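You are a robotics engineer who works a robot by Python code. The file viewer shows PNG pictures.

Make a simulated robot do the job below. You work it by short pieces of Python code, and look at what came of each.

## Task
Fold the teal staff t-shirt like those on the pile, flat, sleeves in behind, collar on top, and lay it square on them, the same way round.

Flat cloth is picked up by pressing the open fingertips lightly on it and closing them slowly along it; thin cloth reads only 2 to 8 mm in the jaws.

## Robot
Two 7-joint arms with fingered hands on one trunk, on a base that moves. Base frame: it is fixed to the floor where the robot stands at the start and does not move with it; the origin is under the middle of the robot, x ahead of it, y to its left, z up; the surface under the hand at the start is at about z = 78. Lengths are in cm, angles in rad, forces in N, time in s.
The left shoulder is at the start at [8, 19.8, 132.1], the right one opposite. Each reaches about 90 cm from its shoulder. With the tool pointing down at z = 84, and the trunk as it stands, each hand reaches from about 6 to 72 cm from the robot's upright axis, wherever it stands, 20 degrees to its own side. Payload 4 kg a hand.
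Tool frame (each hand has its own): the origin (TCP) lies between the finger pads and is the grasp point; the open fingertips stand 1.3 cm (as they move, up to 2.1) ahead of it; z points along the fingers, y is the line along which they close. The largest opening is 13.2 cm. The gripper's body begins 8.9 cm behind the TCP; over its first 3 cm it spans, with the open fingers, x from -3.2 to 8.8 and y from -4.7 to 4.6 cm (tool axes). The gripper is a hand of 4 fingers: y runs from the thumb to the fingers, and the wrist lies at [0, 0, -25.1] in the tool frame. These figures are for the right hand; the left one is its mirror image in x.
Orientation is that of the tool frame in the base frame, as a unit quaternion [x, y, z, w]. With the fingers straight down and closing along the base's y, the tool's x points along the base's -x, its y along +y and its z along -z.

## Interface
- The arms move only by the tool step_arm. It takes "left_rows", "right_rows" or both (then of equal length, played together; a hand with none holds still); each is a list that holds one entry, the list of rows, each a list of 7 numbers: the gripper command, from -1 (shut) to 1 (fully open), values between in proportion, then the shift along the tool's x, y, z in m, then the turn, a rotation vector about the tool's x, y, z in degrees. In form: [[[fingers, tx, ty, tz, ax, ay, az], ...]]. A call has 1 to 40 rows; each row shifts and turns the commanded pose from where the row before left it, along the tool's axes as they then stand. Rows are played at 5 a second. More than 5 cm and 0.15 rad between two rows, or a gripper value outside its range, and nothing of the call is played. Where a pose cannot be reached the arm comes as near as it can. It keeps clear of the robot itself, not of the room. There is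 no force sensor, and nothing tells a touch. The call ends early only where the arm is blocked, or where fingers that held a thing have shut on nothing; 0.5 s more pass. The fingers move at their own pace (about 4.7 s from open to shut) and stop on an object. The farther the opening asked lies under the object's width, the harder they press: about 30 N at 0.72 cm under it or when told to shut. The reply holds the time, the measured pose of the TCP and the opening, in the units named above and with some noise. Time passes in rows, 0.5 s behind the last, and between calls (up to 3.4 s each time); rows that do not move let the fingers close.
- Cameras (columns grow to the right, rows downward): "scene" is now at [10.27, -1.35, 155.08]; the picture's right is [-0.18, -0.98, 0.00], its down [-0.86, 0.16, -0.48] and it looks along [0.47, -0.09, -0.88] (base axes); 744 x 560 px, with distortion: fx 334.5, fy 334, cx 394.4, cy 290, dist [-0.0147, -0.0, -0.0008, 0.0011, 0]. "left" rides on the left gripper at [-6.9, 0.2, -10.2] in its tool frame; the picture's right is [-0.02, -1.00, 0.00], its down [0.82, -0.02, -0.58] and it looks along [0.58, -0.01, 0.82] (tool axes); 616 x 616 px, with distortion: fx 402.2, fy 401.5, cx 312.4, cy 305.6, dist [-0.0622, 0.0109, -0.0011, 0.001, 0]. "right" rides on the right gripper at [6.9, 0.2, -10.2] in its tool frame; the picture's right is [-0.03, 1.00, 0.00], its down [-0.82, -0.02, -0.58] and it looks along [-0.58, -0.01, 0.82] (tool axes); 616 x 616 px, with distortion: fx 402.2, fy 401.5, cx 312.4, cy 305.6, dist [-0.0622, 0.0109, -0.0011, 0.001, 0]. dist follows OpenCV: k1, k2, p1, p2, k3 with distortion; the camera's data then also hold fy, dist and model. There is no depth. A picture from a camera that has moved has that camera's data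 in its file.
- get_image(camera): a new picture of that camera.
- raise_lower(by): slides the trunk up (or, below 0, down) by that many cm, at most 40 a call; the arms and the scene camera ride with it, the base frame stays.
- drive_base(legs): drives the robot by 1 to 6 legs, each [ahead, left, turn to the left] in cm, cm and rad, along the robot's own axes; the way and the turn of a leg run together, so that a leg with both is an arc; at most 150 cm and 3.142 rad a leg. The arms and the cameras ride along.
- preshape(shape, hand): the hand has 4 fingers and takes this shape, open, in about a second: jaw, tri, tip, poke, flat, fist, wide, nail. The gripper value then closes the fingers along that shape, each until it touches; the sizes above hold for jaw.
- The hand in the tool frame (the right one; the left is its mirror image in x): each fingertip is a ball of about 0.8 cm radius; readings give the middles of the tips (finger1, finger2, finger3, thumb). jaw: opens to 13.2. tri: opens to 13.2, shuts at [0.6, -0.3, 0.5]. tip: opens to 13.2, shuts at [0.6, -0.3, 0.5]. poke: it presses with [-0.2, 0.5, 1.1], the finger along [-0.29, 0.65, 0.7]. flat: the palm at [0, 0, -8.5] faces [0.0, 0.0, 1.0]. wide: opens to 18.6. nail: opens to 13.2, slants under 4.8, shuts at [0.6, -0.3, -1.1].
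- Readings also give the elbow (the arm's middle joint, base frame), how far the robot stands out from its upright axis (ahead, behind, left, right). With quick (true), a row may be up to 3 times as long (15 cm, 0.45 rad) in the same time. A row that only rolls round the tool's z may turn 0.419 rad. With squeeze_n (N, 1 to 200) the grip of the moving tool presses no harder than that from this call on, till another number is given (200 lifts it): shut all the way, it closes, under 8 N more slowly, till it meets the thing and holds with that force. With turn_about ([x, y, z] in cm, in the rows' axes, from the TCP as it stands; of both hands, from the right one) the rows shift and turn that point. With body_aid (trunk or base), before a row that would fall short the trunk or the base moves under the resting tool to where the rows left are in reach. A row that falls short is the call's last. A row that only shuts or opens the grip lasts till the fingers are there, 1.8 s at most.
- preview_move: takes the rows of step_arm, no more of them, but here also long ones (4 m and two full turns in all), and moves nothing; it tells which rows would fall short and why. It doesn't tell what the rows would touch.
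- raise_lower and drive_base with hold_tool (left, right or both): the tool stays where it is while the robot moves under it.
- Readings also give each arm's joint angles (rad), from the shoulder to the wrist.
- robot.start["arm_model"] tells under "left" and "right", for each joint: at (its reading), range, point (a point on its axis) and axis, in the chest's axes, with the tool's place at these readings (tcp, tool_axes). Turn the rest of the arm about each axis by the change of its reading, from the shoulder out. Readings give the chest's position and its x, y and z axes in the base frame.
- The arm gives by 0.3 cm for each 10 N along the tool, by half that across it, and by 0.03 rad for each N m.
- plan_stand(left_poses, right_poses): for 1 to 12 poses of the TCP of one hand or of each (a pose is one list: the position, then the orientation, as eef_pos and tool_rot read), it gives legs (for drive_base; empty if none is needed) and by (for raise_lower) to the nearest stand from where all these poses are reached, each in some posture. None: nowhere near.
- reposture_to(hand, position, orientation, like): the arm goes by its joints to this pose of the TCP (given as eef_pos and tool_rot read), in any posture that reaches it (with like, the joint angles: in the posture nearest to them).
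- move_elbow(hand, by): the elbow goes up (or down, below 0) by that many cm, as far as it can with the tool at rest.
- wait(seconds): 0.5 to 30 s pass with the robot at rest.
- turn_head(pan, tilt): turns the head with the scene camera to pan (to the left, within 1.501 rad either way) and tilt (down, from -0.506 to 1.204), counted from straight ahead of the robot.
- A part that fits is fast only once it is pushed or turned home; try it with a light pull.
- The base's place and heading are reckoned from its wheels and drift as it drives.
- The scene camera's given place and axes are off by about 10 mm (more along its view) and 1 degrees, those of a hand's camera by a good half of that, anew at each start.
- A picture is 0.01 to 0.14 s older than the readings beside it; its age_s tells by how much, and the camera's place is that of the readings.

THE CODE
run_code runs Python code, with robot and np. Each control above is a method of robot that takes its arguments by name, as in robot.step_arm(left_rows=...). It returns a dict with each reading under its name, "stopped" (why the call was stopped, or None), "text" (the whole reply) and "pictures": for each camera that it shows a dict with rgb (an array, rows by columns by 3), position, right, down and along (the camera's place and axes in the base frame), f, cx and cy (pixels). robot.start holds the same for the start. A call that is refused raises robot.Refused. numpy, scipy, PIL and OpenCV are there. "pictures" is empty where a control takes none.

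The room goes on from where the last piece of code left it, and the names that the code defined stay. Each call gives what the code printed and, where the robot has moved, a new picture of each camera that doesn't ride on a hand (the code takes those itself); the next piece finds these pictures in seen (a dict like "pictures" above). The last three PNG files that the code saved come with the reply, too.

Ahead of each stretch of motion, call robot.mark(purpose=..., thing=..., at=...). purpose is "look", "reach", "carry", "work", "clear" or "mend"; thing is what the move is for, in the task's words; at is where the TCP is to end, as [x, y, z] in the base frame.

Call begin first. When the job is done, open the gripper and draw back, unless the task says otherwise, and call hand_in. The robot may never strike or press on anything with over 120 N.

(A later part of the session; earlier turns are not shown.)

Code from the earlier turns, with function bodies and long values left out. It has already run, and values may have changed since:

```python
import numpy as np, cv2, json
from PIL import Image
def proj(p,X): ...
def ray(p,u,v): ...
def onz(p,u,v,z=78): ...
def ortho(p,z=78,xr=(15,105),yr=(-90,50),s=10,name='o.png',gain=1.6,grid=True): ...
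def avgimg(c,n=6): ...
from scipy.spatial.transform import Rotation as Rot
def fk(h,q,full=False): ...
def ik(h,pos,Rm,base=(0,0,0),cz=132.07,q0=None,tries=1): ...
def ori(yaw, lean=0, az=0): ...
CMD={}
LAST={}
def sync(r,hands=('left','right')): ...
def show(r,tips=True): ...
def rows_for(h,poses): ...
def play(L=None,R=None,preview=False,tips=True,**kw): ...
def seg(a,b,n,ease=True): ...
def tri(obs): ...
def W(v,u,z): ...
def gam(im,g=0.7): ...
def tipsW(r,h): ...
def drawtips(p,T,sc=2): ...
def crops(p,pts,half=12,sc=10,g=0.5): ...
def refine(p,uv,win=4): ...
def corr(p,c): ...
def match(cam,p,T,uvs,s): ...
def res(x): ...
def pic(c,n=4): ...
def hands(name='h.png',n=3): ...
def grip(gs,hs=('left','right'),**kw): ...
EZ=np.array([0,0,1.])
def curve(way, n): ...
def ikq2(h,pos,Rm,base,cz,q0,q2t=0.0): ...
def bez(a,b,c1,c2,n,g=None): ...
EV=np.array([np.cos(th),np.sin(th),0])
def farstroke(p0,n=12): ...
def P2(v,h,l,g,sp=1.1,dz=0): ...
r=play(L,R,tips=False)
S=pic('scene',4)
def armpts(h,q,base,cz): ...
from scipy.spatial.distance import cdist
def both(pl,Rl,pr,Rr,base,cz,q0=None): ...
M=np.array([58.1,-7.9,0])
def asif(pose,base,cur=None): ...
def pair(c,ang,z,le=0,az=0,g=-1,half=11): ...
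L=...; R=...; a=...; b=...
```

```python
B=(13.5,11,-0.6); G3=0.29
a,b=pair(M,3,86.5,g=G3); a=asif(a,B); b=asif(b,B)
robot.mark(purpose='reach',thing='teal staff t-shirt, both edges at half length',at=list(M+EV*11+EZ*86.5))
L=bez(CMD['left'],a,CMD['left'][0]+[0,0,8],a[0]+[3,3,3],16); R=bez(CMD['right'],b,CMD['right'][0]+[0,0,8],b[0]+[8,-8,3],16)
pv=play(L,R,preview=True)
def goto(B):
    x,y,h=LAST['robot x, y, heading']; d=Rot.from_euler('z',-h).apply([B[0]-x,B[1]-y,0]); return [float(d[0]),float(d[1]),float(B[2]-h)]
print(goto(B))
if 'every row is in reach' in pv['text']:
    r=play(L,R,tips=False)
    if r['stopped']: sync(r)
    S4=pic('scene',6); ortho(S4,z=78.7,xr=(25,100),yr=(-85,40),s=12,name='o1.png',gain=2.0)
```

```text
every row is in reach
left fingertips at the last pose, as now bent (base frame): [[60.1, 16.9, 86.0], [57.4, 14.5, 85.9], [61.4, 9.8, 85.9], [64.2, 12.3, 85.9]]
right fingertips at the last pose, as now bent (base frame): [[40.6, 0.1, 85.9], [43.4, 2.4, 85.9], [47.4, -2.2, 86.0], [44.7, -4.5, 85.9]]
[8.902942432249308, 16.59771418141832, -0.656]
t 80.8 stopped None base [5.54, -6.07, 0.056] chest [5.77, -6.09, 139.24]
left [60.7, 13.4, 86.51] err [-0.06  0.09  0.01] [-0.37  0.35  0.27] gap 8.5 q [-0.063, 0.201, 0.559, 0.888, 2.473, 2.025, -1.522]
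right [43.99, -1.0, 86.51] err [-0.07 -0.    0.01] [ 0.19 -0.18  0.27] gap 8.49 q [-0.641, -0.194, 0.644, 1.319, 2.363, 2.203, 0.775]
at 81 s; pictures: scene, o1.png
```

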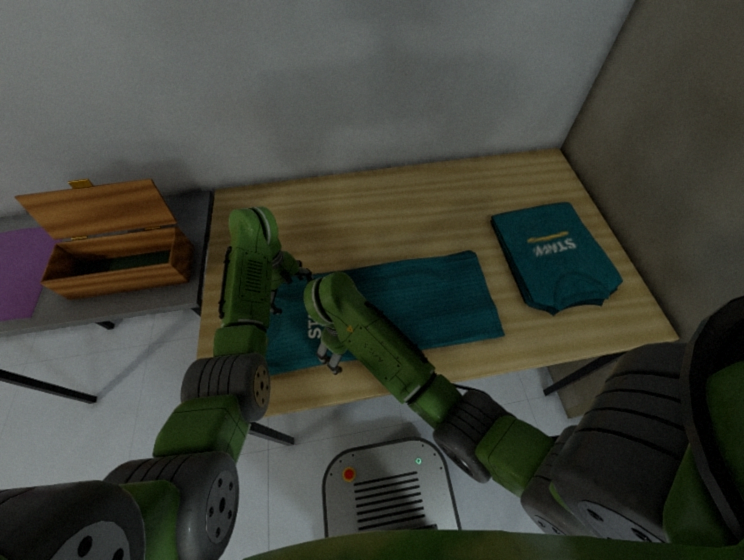

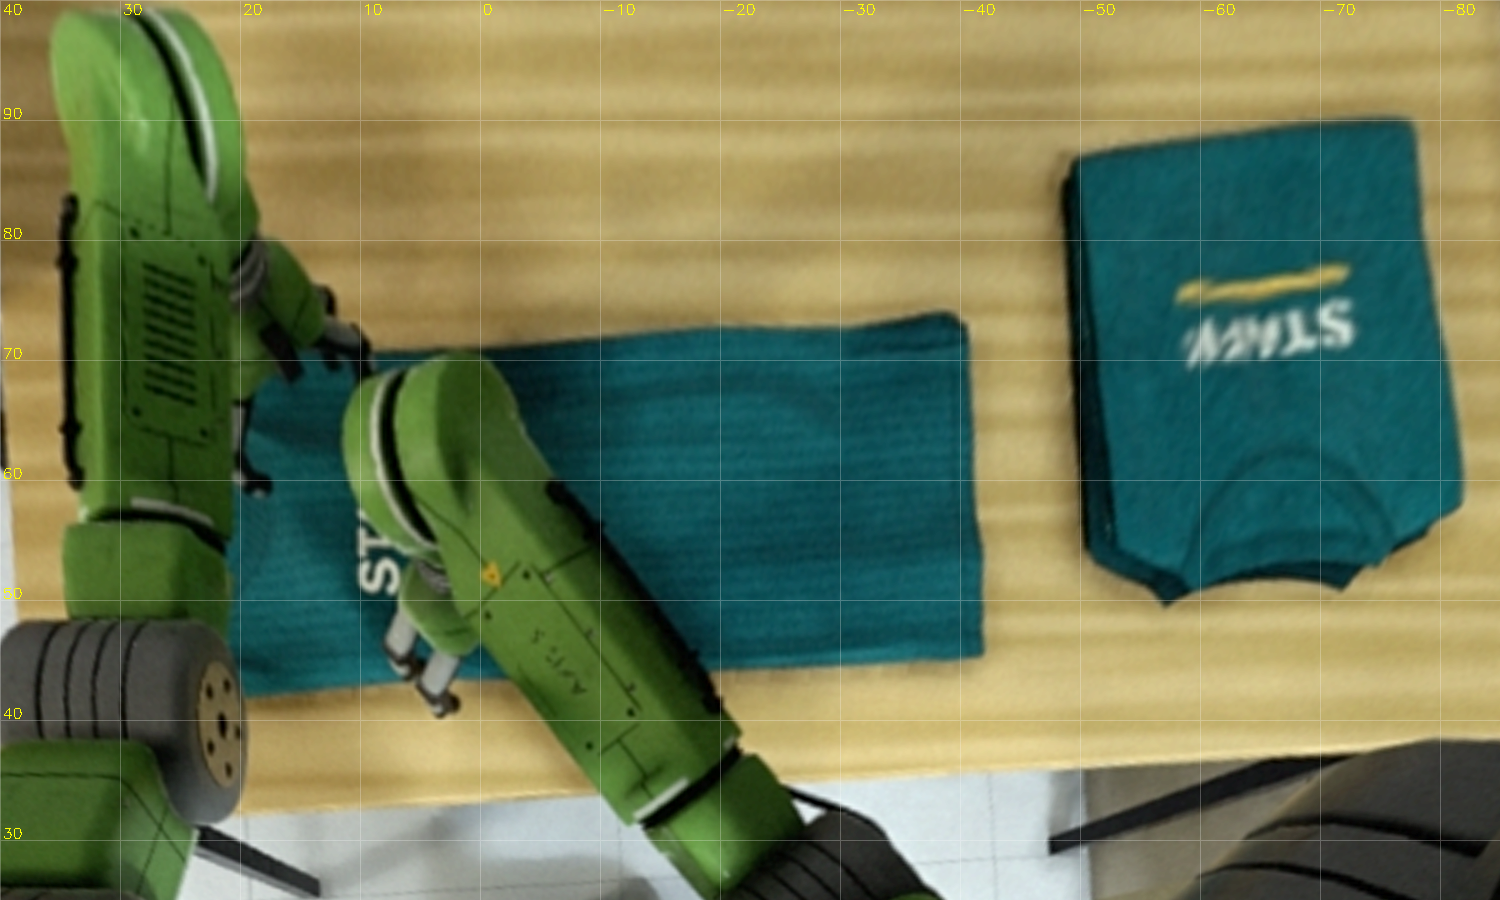

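```python
def arc(B):
    a,l,t=goto(B); k=1 if abs(t)<1e-4 else np.sin(t/2)/(t/2)
    v=Rot.from_euler('z',-t/2).apply([a,l,0])/k; return [float(v[0]),float(v[1]),t]
print(arc(B))
r=robot.drive_base(legs=[arc(B)]); show(r,False); sync(r)
a,b=hands(n=3)
S5=pic('scene',6); ortho(S5,z=78.7,xr=(25,100),yr=(-85,40),s=12,name='o1.png',gain=2.0);
```

```text
[3.1373071772916816, 18.91834987249787, -0.656]
t 82.8 stopped None base [13.14, 10.74, -0.587] chest [13.83, 11.24, 139.24]
left [69.36, -6.19, 86.5] err [  8.6 -19.5   0. ] [ -0.42   0.47 -36.46] gap 8.5 q [-0.066, 0.199, 0.559, 0.888, 2.471, 2.026, -1.52]
right [47.31, -7.73, 86.54] err [ 3.25 -6.73  0.04] [  0.04  -0.11 -36.46] gap 8.49 q [-0.639, -0.197, 0.648, 1.323, 2.363, 2.204, 0.771]
at 83 s; pictures: scene, h.png, o1.png
```

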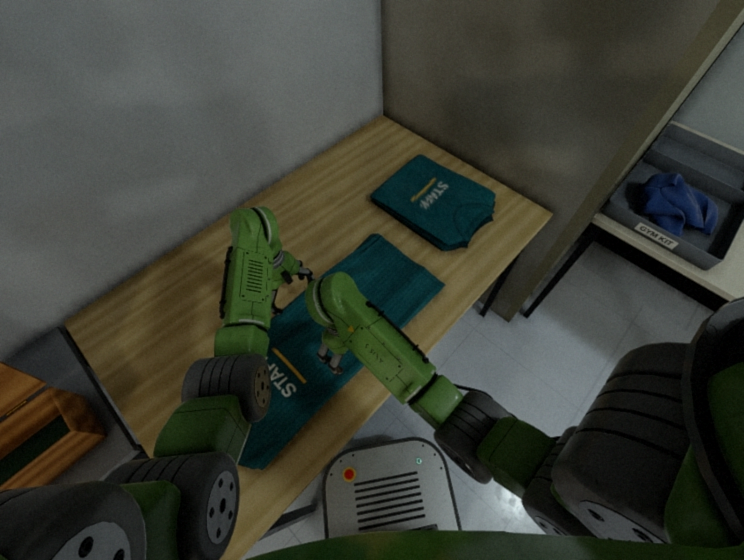

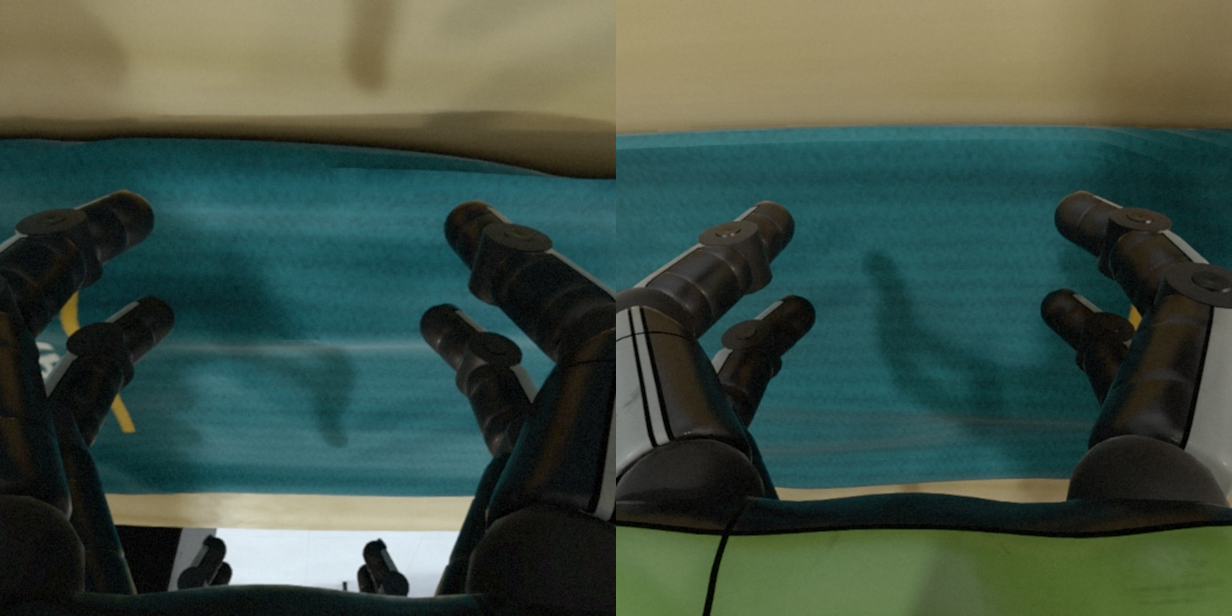

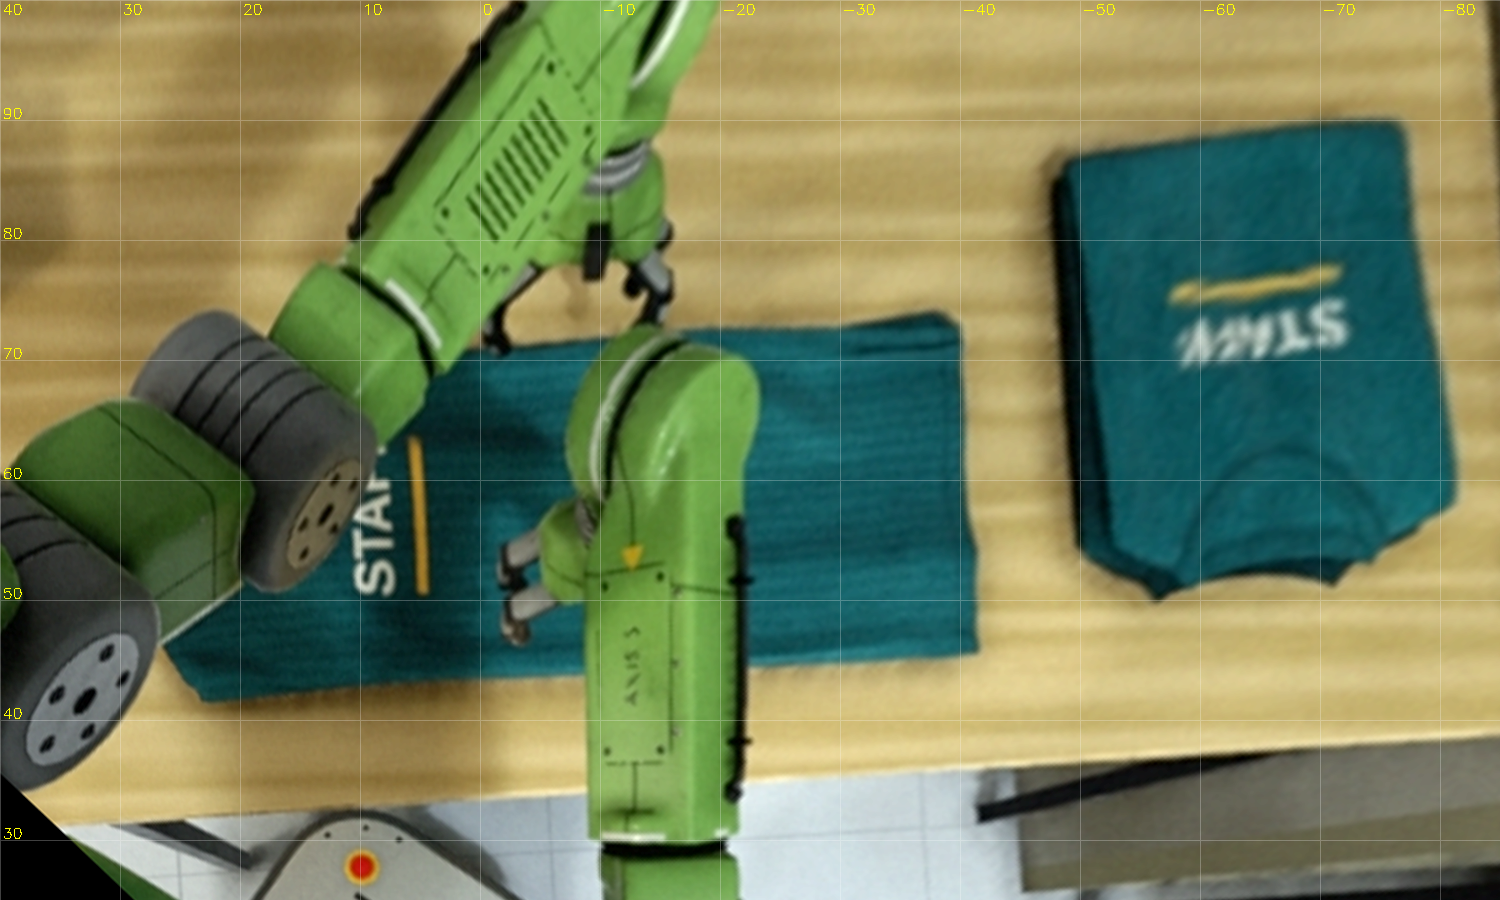

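```python
for z in (78.5,79.5):
    print(z,'L edge',[onz(a,u,v,z) for u,v in [(60,141),(200,139),(310,143),(450,157),(580,178)]])
    print(z,'R edge',[onz(b,u,v,z) for u,v in [(30,133),(180,129),(310,127),(450,126),(580,129)]])
print('far edge from R',[onz(b,u,v,79) for u,v in [(170,488),(300,484),(440,478)]],'near edge from L',[onz(a,u,v,78.8) for u,v in [(130,493),(300,493),(440,496)]])
print('bar',onz(a,128,432,79), onz(a,72,300,79))
oa=ortho(a,z=78.8,xr=(38,78),yr=(-25,15),s=18,name=None,gain=1.6); ob=ortho(b,z=78.8,xr=(38,78),yr=(-25,15),s=18,name=None,gain=1.6)
Image.fromarray(np.hstack([oa,ob])).save('o2.png')
```

```text
78.5 L edge [array([70.8 ,  4.85, 78.5 ]), array([71.4 , -1.44, 78.5 ]), array([71.68, -6.24, 78.5 ]), array([ 71.76, -12.54,  78.5 ]), array([ 71.55, -18.97,  78.5 ])]
78.5 R edge [array([ 44.68, -20.99,  78.5 ]), array([ 44.37, -13.85,  78.5 ]), array([44.08, -7.93, 78.5 ]), array([43.72, -1.59, 78.5 ]), array([43.46,  4.51, 78.5 ])]
79.5 L edge [array([71.09,  4.26, 79.5 ]), array([71.65, -1.68, 79.5 ]), array([71.92, -6.22, 79.5 ]), array([ 71.99, -12.18,  79.5 ]), array([ 71.8 , -18.26,  79.5 ])]
79.5 R edge [array([ 44.45, -20.31,  79.5 ]), array([ 44.15, -13.54,  79.5 ]), array([43.88, -7.93, 79.5 ]), array([43.54, -1.92, 79.5 ]), array([43.3 ,  3.86, 79.5 ])]
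far edge from R [array([ 73.89, -19.09,  79.  ]), array([72.5 , -7.68, 79.  ]), array([71.19,  4.18, 79.  ])] near edge from L [array([41.88,  6.38, 78.8 ]), array([43.72, -8.16, 78.8 ]), array([ 44.23, -20.19,  78.8 ])]
bar [50.85  4.88 79.  ] [62.38  6.02 79.  ]
at 83 s; pictures: o2.png
```

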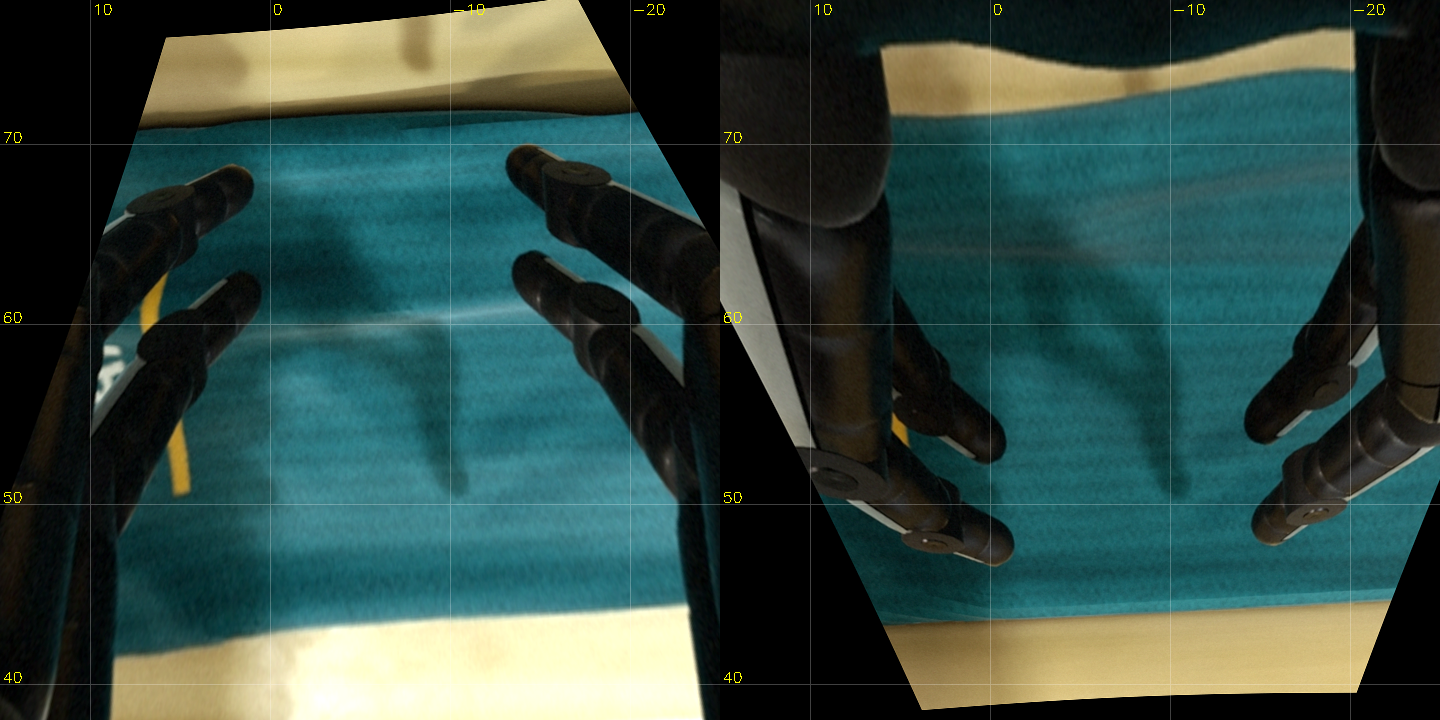

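```python
pl=np.array([68.9,-6.7,79.45]); pr=np.array([46.9,-7.9,79.45])
robot.mark(purpose='reach',thing='teal staff t-shirt, both edges at half length',at=list(pl))
L=seg(CMD['left'],[pl+[0,0,.8],ori(3),G3],6)+[[pl+[0,0,.3],ori(3),G3],[pl,ori(3),G3]]
R=seg(CMD['right'],[pr+[0,0,.8],ori(3),G3],6)+[[pr+[0,0,.3],ori(3),G3],[pr,ori(3),G3]]
r=play(L,R); hands(n=2);
```

```text
t 84.9 stopped None base [13.11, 10.72, -0.587] chest [13.43, 11.04, 139.25]
left [68.8, -6.88, 79.74] err [-0.1  -0.18  0.29] [-0.12  0.11  0.09] gap 8.56 q [-0.08, 0.312, 0.353, 0.78, 2.608, 1.738, -1.382]
    tips [[-1.83, 5.13, 0.5], [1.81, 5.05, 0.5], [1.75, -5.05, 0.49], [-1.91, -5.1, 0.63]]
right [46.85, -8.05, 79.75] err [-0.05 -0.15  0.3 ] [ 0.12 -0.23 -0.02] gap 8.42 q [-0.634, -0.117, 0.464, 1.239, 2.519, 1.929, 0.941]
    tips [[1.83, 5.05, 0.43], [-1.78, 4.98, 0.5], [-1.78, -5.06, 0.5], [1.83, -5.05, 0.49]]
at 85 s; pictures: scene, h.png
```

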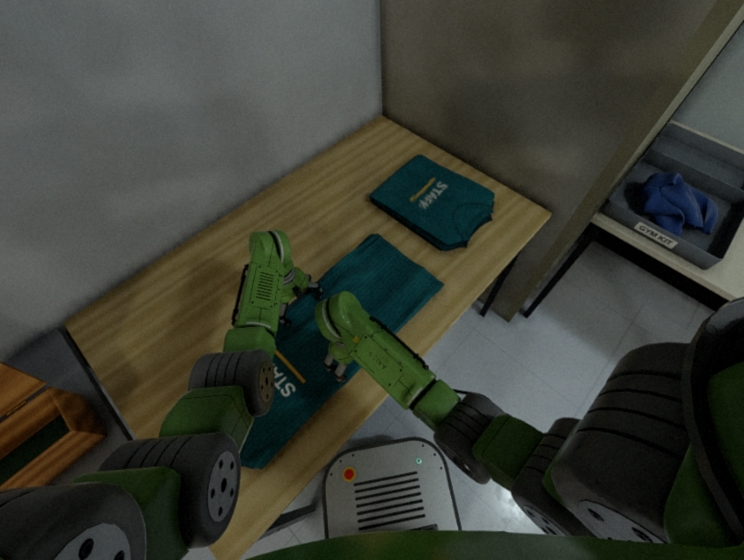

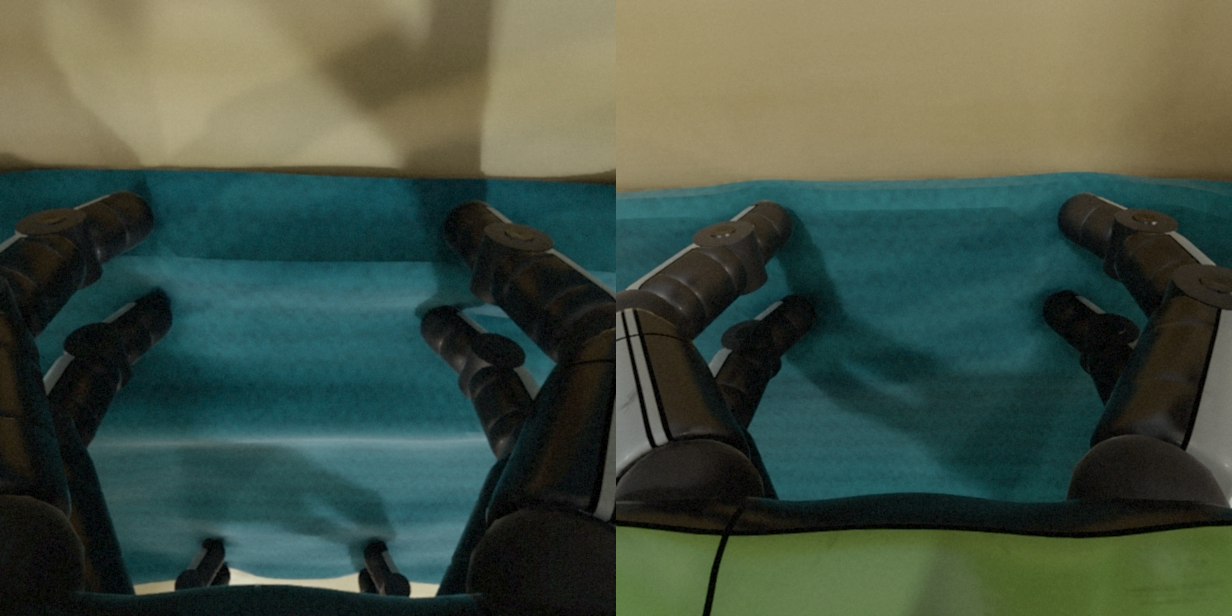

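```python
r=grip([0.15,0.0,-0.15,-0.3,-0.45,-0.6,-0.75,-1,-1,-1]); a,b=hands(n=3)
S=pic('scene',4); ortho(S,z=78.7,xr=(25,100),yr=(-55,40),s=12,name='o1.png',gain=2.0);
```

```text
t 89.8 stopped None base [13.11, 10.72, -0.587] chest [13.52, 10.96, 139.24]
left [68.75, -6.88, 79.6] err [-0.15 -0.18  0.15] [0.11 0.12 0.21] gap 1.48 q [-0.082, 0.309, 0.354, 0.782, 2.608, 1.738, -1.379]
    tips [[-1.79, 0.6, 0.13], [1.82, 0.88, 0.07], [1.81, -1.06, 0.21], [-1.81, -0.79, 0.3]]
right [46.83, -8.12, 79.63] err [-0.07 -0.22  0.18] [ 0.12 -0.11 -0.02] gap 1.87 q [-0.635, -0.119, 0.464, 1.239, 2.519, 1.927, 0.941]
    tips [[1.81, 0.97, 0.13], [-1.82, 1.09, 0.05], [-1.85, -1.21, 0.14], [1.74, -1.31, 0.21]]
at 90 s; pictures: scene, h.png, o1.png
```

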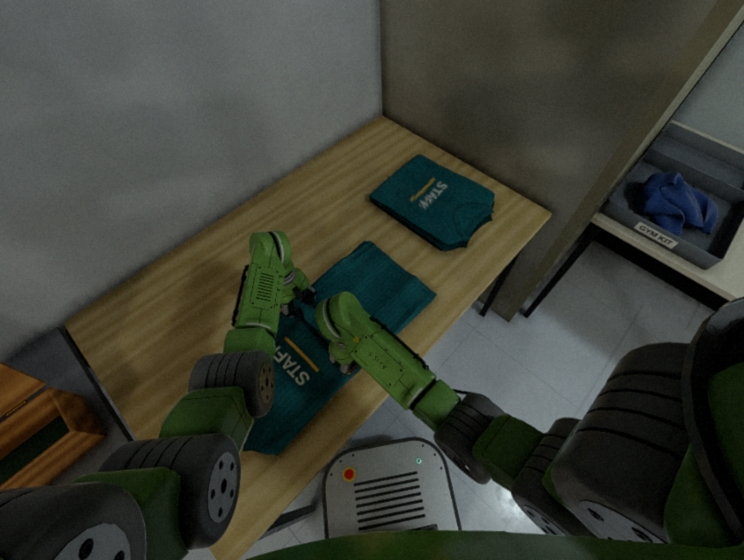

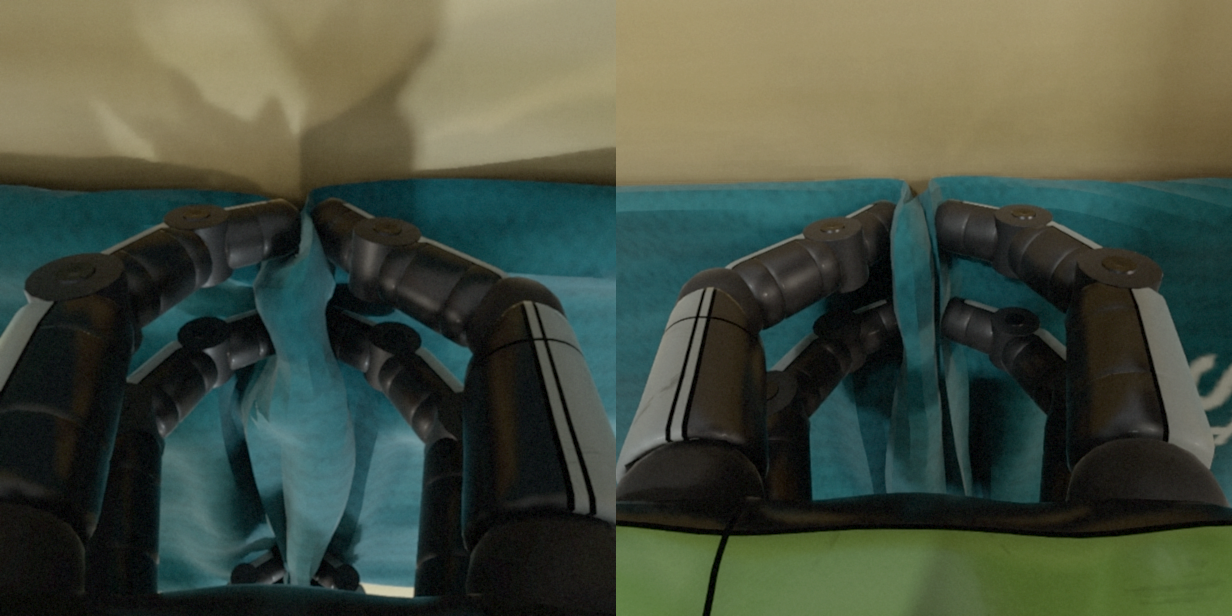

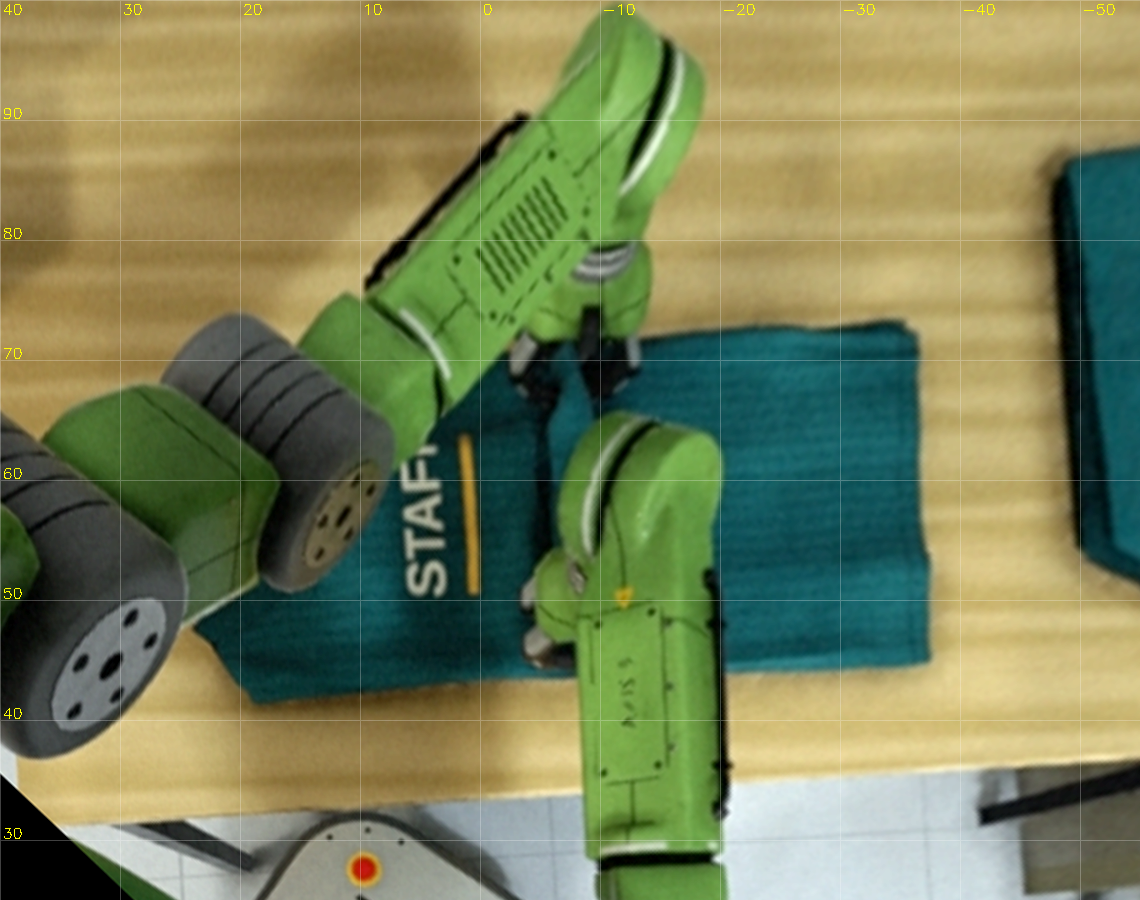

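```python
robot.mark(purpose='work',thing='teal staff t-shirt: fold in half, hem behind',at=[68.9,-6.7,111])
r=robot.raise_lower(by=3.7); sync(r); show(r,False)
M=np.array([57.85,-7.45,0]); az=np.degrees(LAST['robot x, y, heading'][2]); HALF=11.15
a,b=pair(M,3,99,3,az,half=HALF)
L=seg(CMD['left'],a,11); R=seg(CMD['right'],b,11)
r=play(L,R,tips=False)
if r['stopped']: sync(r)
hands(n=2); S=pic('scene',4); Image.fromarray(gam(S['rgb'][150:500,180:520],0.6)).resize((1190,1225),Image.LANCZOS).save('s.png')
```

```text
t 91.2 stopped None base [13.11, 10.72, -0.587] chest [13.62, 10.93, 142.96]
left [68.81, -6.89, 83.16] err [0. 0. 0.] [0. 0. 0.] gap 1.48 q [-0.082, 0.311, 0.349, 0.78, 2.609, 1.733, -1.377]
right [46.84, -8.09, 83.12] err [0. 0. 0.] [0. 0. 0.] gap 1.84 q [-0.635, -0.117, 0.463, 1.234, 2.522, 1.92, 0.944]
t 94.1 stopped None base [13.11, 10.72, -0.587] chest [13.61, 10.94, 142.96]
left [68.91, -6.79, 99.01] err [-0.07  0.08  0.01] [-0.1  -0.19 -0.36] gap 1.48 q [-0.082, 0.072, 0.81, 1.0, 2.295, 2.3, -1.698]
right [46.66, -7.99, 99.06] err [-0.06  0.04  0.06] [ 0.01 -0.07 -0.25] gap 1.81 q [-0.661, -0.328, 0.923, 1.393, 2.1, 2.529, 0.576]
at 95 s; pictures: scene, h.png, s.png
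```

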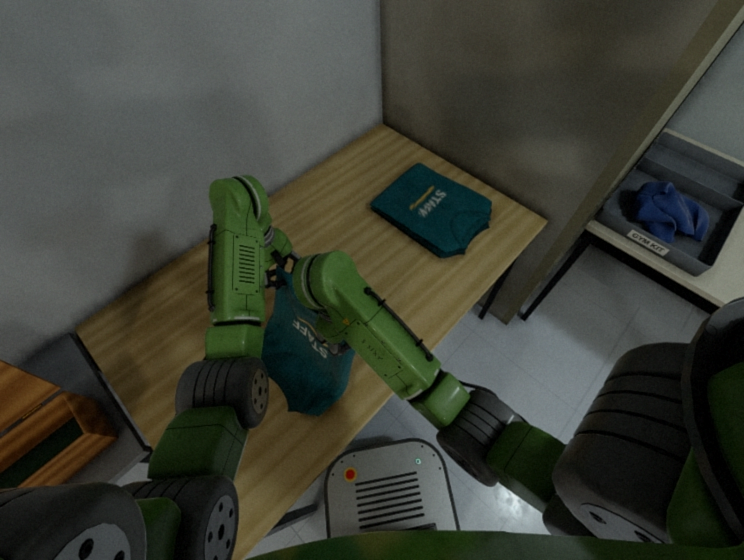

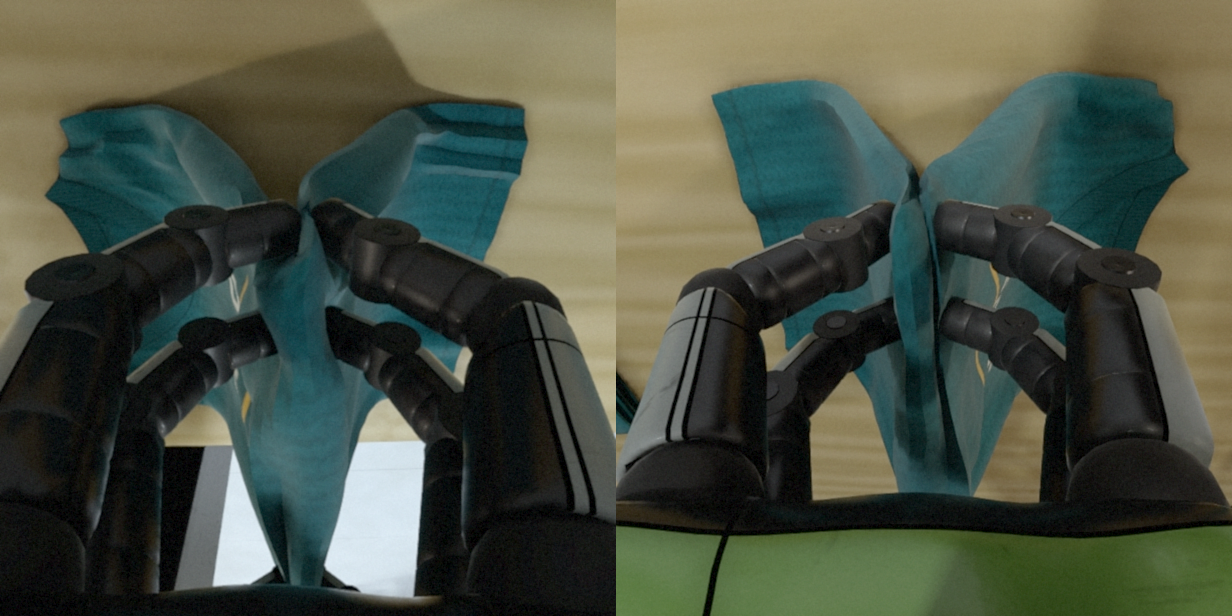

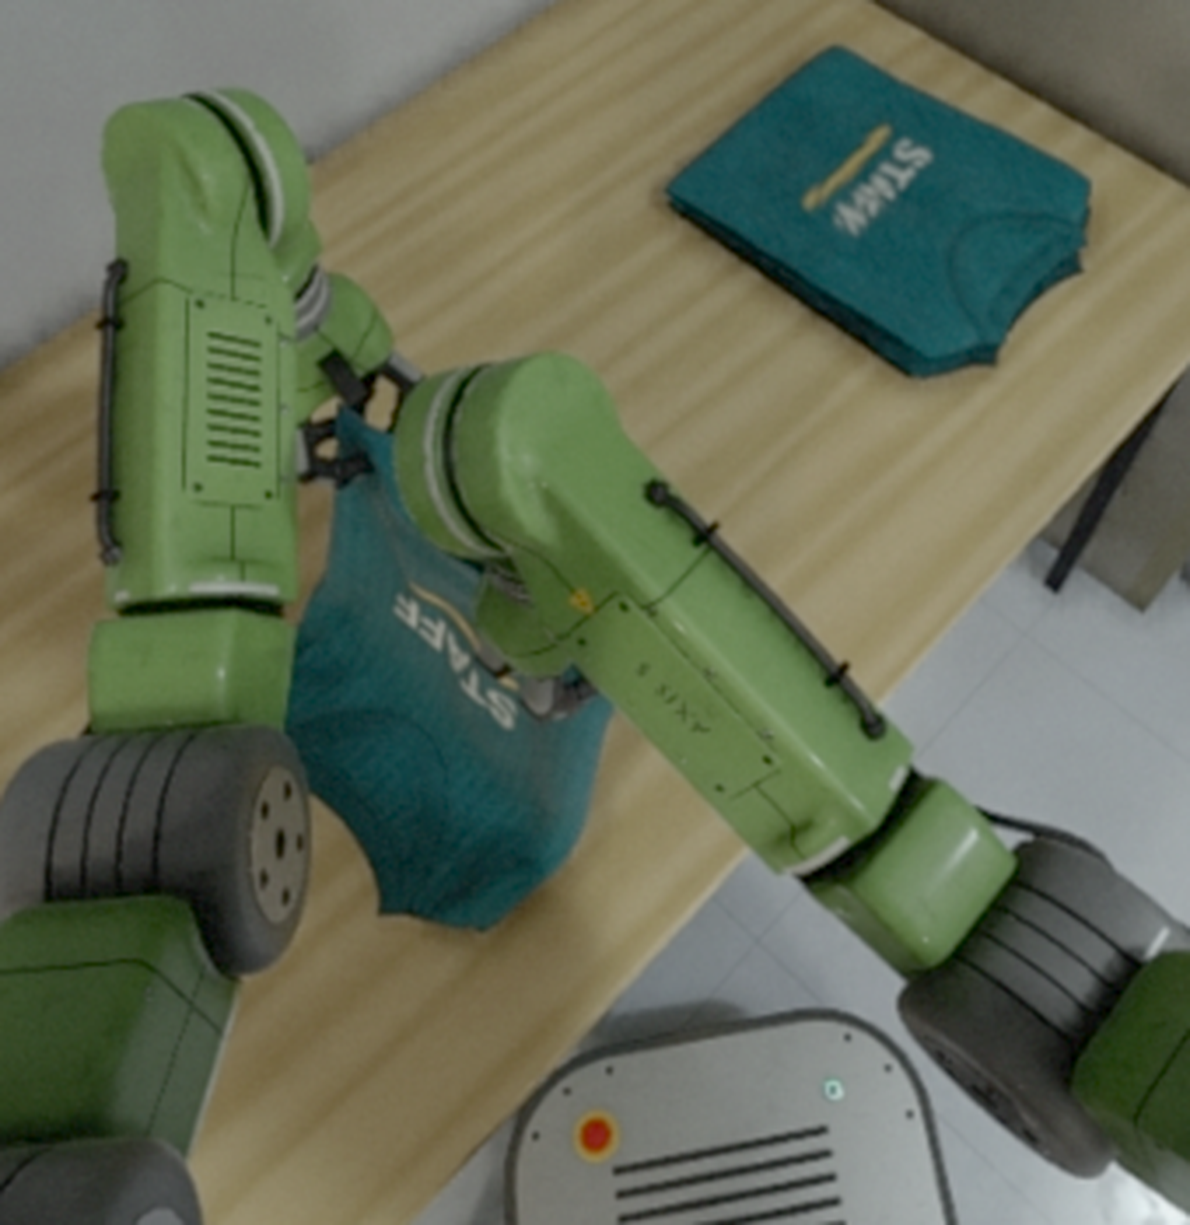

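```python
ortho(S5,z=82.3,xr=(40,95),yr=(-90,-40),s=20,name='o2.png',gain=2.2)
print('table FR',onz(S5,552,214,78),'BR',onz(S5,383,116,78),'mid',onz(S5,470,163,78),'partition foot',onz(S5,509,320,0),onz(S5,491,310,0),'leg',onz(S5,483,315,0))
print('floor',[onz(S5,u,v,0) for u,v in [(520,520),(620,350),(690,340),(560,430)]])
B2=(3.5,-55,0.0); cur=LAST['robot x, y, heading']
tc=np.array([50.6,-65.8,0]); tc_now=asif([tc,np.eye(3),0],B2)[0]; ang_now=96.7+np.degrees(cur[2]-B2[2]); print(tc_now,ang_now)
from scipy.interpolate import PchipInterpolator as PC
way=np.array([[M[0],M[1],3,99,3],[M[0],M[1],3,108,10],[M[0]-.5,M[1]-1,8,112.5,13],[(M[0]+tc_now[0])/2,(M[1]+tc_now[1])/2,35,115.5,14],[tc_now[0],tc_now[1],ang_now,116.5,14]])
f=PC([0,.25,.42,.7,1],way); t=np.arange(1,31)/30; c=f(0.55*t+0.45*(3*t*t-2*t**3))
LR=[pair(w[:2],w[2],w[3],w[4],az,half=HALF) for w in c]; L=[x[0] for x in LR]; R=[x[1] for x in LR]
pv=play(L,R,preview=True)
q0=(np.array(r['left_joint angles']),np.array(r['right_joint angles']))
for i in range(4,30,5):
    el,er,d,qa,qb=both(L[i][0],L[i][1],R[i][0],R[i][1],cur,143,q0); q0=(qa,qb); print('%.1f %.1f %.1f'%(el,er,d),qa,qb)
```

```text
table FR [ 39.43 -88.55  78.  ] BR [116.65 -82.9   78.  ] mid [ 74.28 -87.45  78.  ] partition foot [ 29.93 -92.87   0.  ] [ 40.27 -90.55  -0.  ] leg [ 41.38 -85.04   0.  ]
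floor [array([-27.23, -23.85,   0.  ]), array([ -20.  , -120.96,    0.  ]), array([ -43.42, -153.36,    0.  ]), array([-19.56, -65.25,   0.  ])]
[ 46.34 -24.36   0.  ] 63.06737742582068
every row is in reach
left fingertips at the last pose, as now bent (base frame): [[51.6, -12.5, 116.1], [49.7, -15.6, 116.2], [51.5, -16.5, 116.6], [53.0, -13.2, 116.3]]
right fingertips at the last pose, as now bent (base frame): [[39.6, -35.4, 116.3], [41.2, -32.2, 116.2], [43.1, -33.1, 116.5], [41.6, -36.4, 116.6]]
0.0 0.0 14.6 [-0.08  0.02  0.94  1.04  2.23  2.39 -1.76] [-0.69 -0.39  1.1   1.37  1.97  2.63  0.5 ]
0.0 0.0 14.8 [-0.08 -0.04  1.1   1.06  2.14  2.5  -1.84] [-0.72 -0.5   1.35  1.32  1.83  2.72  0.4 ]
0.0 0.0 17.8 [-0.11 -0.1   1.23  1.09  2.02  2.63 -1.74] [-0.61 -0.65  1.59  1.28  1.82  2.72  0.12]
0.0 0.0 22.1 [-0.26 -0.21  1.33  1.16  1.81  2.82 -1.41] [-0.29 -0.72  1.66  1.32  1.89  2.72 -0.55]
0.0 0.0 22.3 [-0.42 -0.29  1.44  1.14  1.73  2.86 -1.03] [-0.07 -0.62  1.66  1.23  1.95  2.72 -1.03]
0.0 0.0 22.0 [-0.55 -0.31  1.49  1.1   1.7   2.86 -0.71] [ 0.06 -0.52  1.66  1.11  2.04  2.67 -1.29]
at 95 s; pictures: scene, o2.png
```

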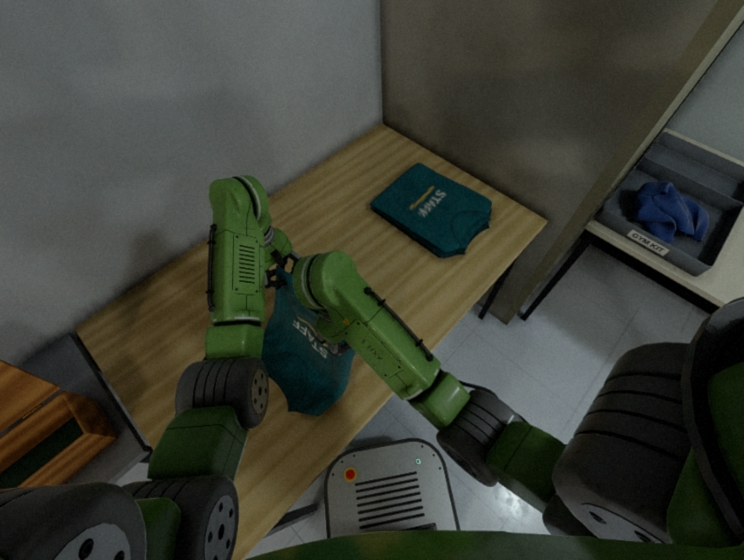

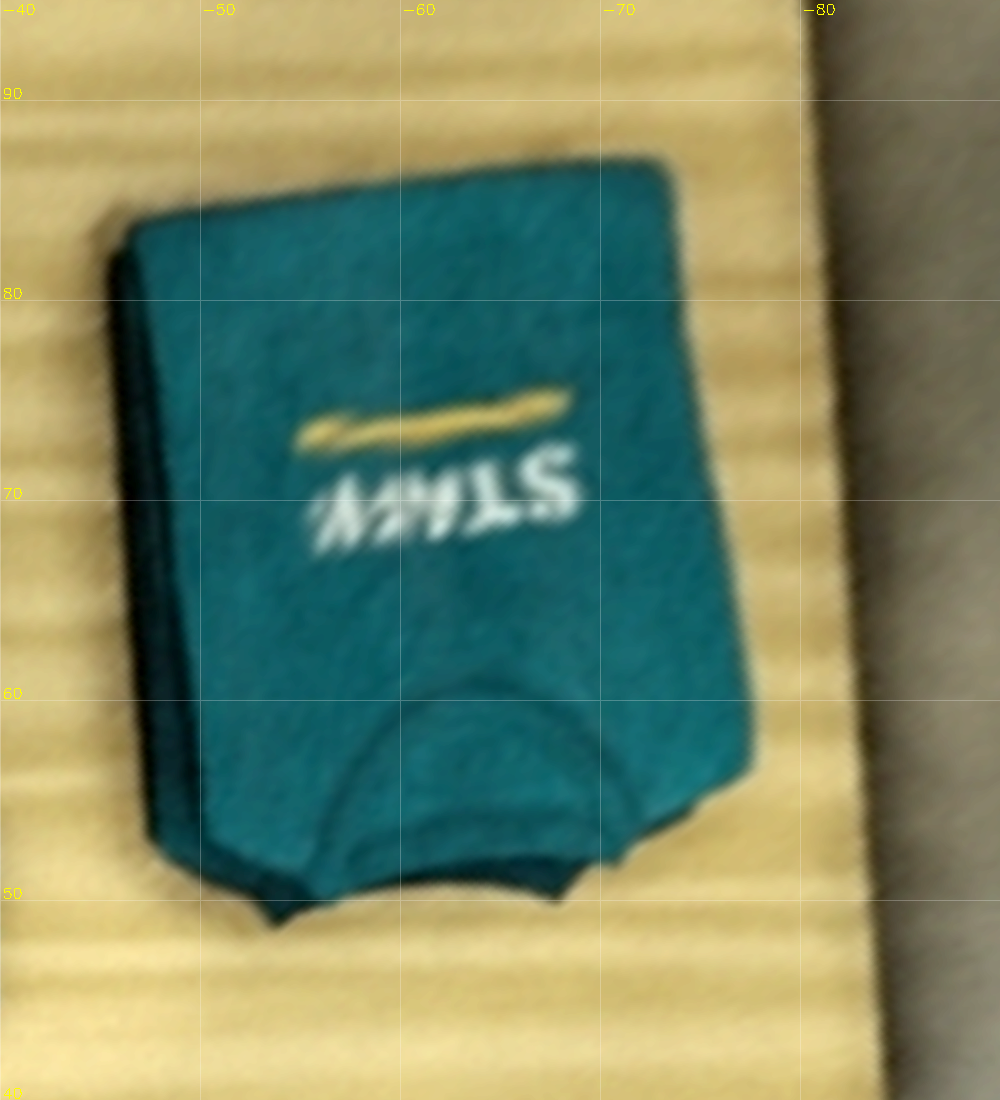

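```python
B2=(2.5,-55.5,0.0); tc=np.array([50.3,-63.7,0]); tc_now=asif([tc,np.eye(3),0],B2)[0]; ang_now=96.3+np.degrees(cur[2]-B2[2])
way=np.array([[M[0],M[1],3,99,3],[M[0],M[1],3,108,11],[M[0]-.3,M[1]-.7,7,112.5,15],[(M[0]+tc_now[0])/2+1,(M[1]+tc_now[1])/2,35,115.5,18],[tc_now[0],tc_now[1],ang_now,116.5,18]])
f=PC([0,.25,.42,.7,1],way); c=f(0.55*t+0.45*(3*t*t-2*t**3))
LR=[pair(w[:2],w[2],w[3],w[4],az,half=HALF) for w in c]; L=[x[0] for x in LR]; R=[x[1] for x in LR]
pv=play(L,R,preview=True)
if 'every row is in reach' in pv['text']:
    robot.mark(purpose='carry',thing='folded teal staff t-shirt, to the pile',at=list(L[-1][0]))
    r=play(L,R,tips=False)
    if r['stopped']: sync(r)
    hands(n=2); S=pic('scene',4); Image.fromarray(gam(S['rgb'][100:450,200:560],0.6)).resize((1260,1225),Image.LANCZOS).save('s.png')
```

```text
every row is in reach
left fingertips at the last pose, as now bent (base frame): [[53.8, -10.8, 116.1], [51.8, -13.8, 116.1], [53.5, -14.7, 116.6], [55.1, -11.5, 116.4]]
right fingertips at the last pose, as now bent (base frame): [[41.6, -33.6, 116.3], [43.2, -30.4, 116.1], [45.1, -31.4, 116.6], [43.5, -34.6, 116.7]]
t 101.7 stopped None base [13.11, 10.72, -0.587] chest [13.48, 10.89, 143.29]
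left [53.41, -12.59, 116.42] err [-0.08  0.09 -0.08] [ 0.12 -0.22 -0.31] gap 1.41 q [-0.513, -0.401, 1.457, 1.246, 1.806, 2.716, -0.641]
right [43.13, -32.34, 116.56] err [-0.12  0.15  0.06] [-0.31 -0.2  -0.21] gap 1.65 q [-0.01, -0.538, 1.545, 1.29, 2.07, 2.601, -1.168]
at 102 s; pictures: scene, h.png, s.png
```

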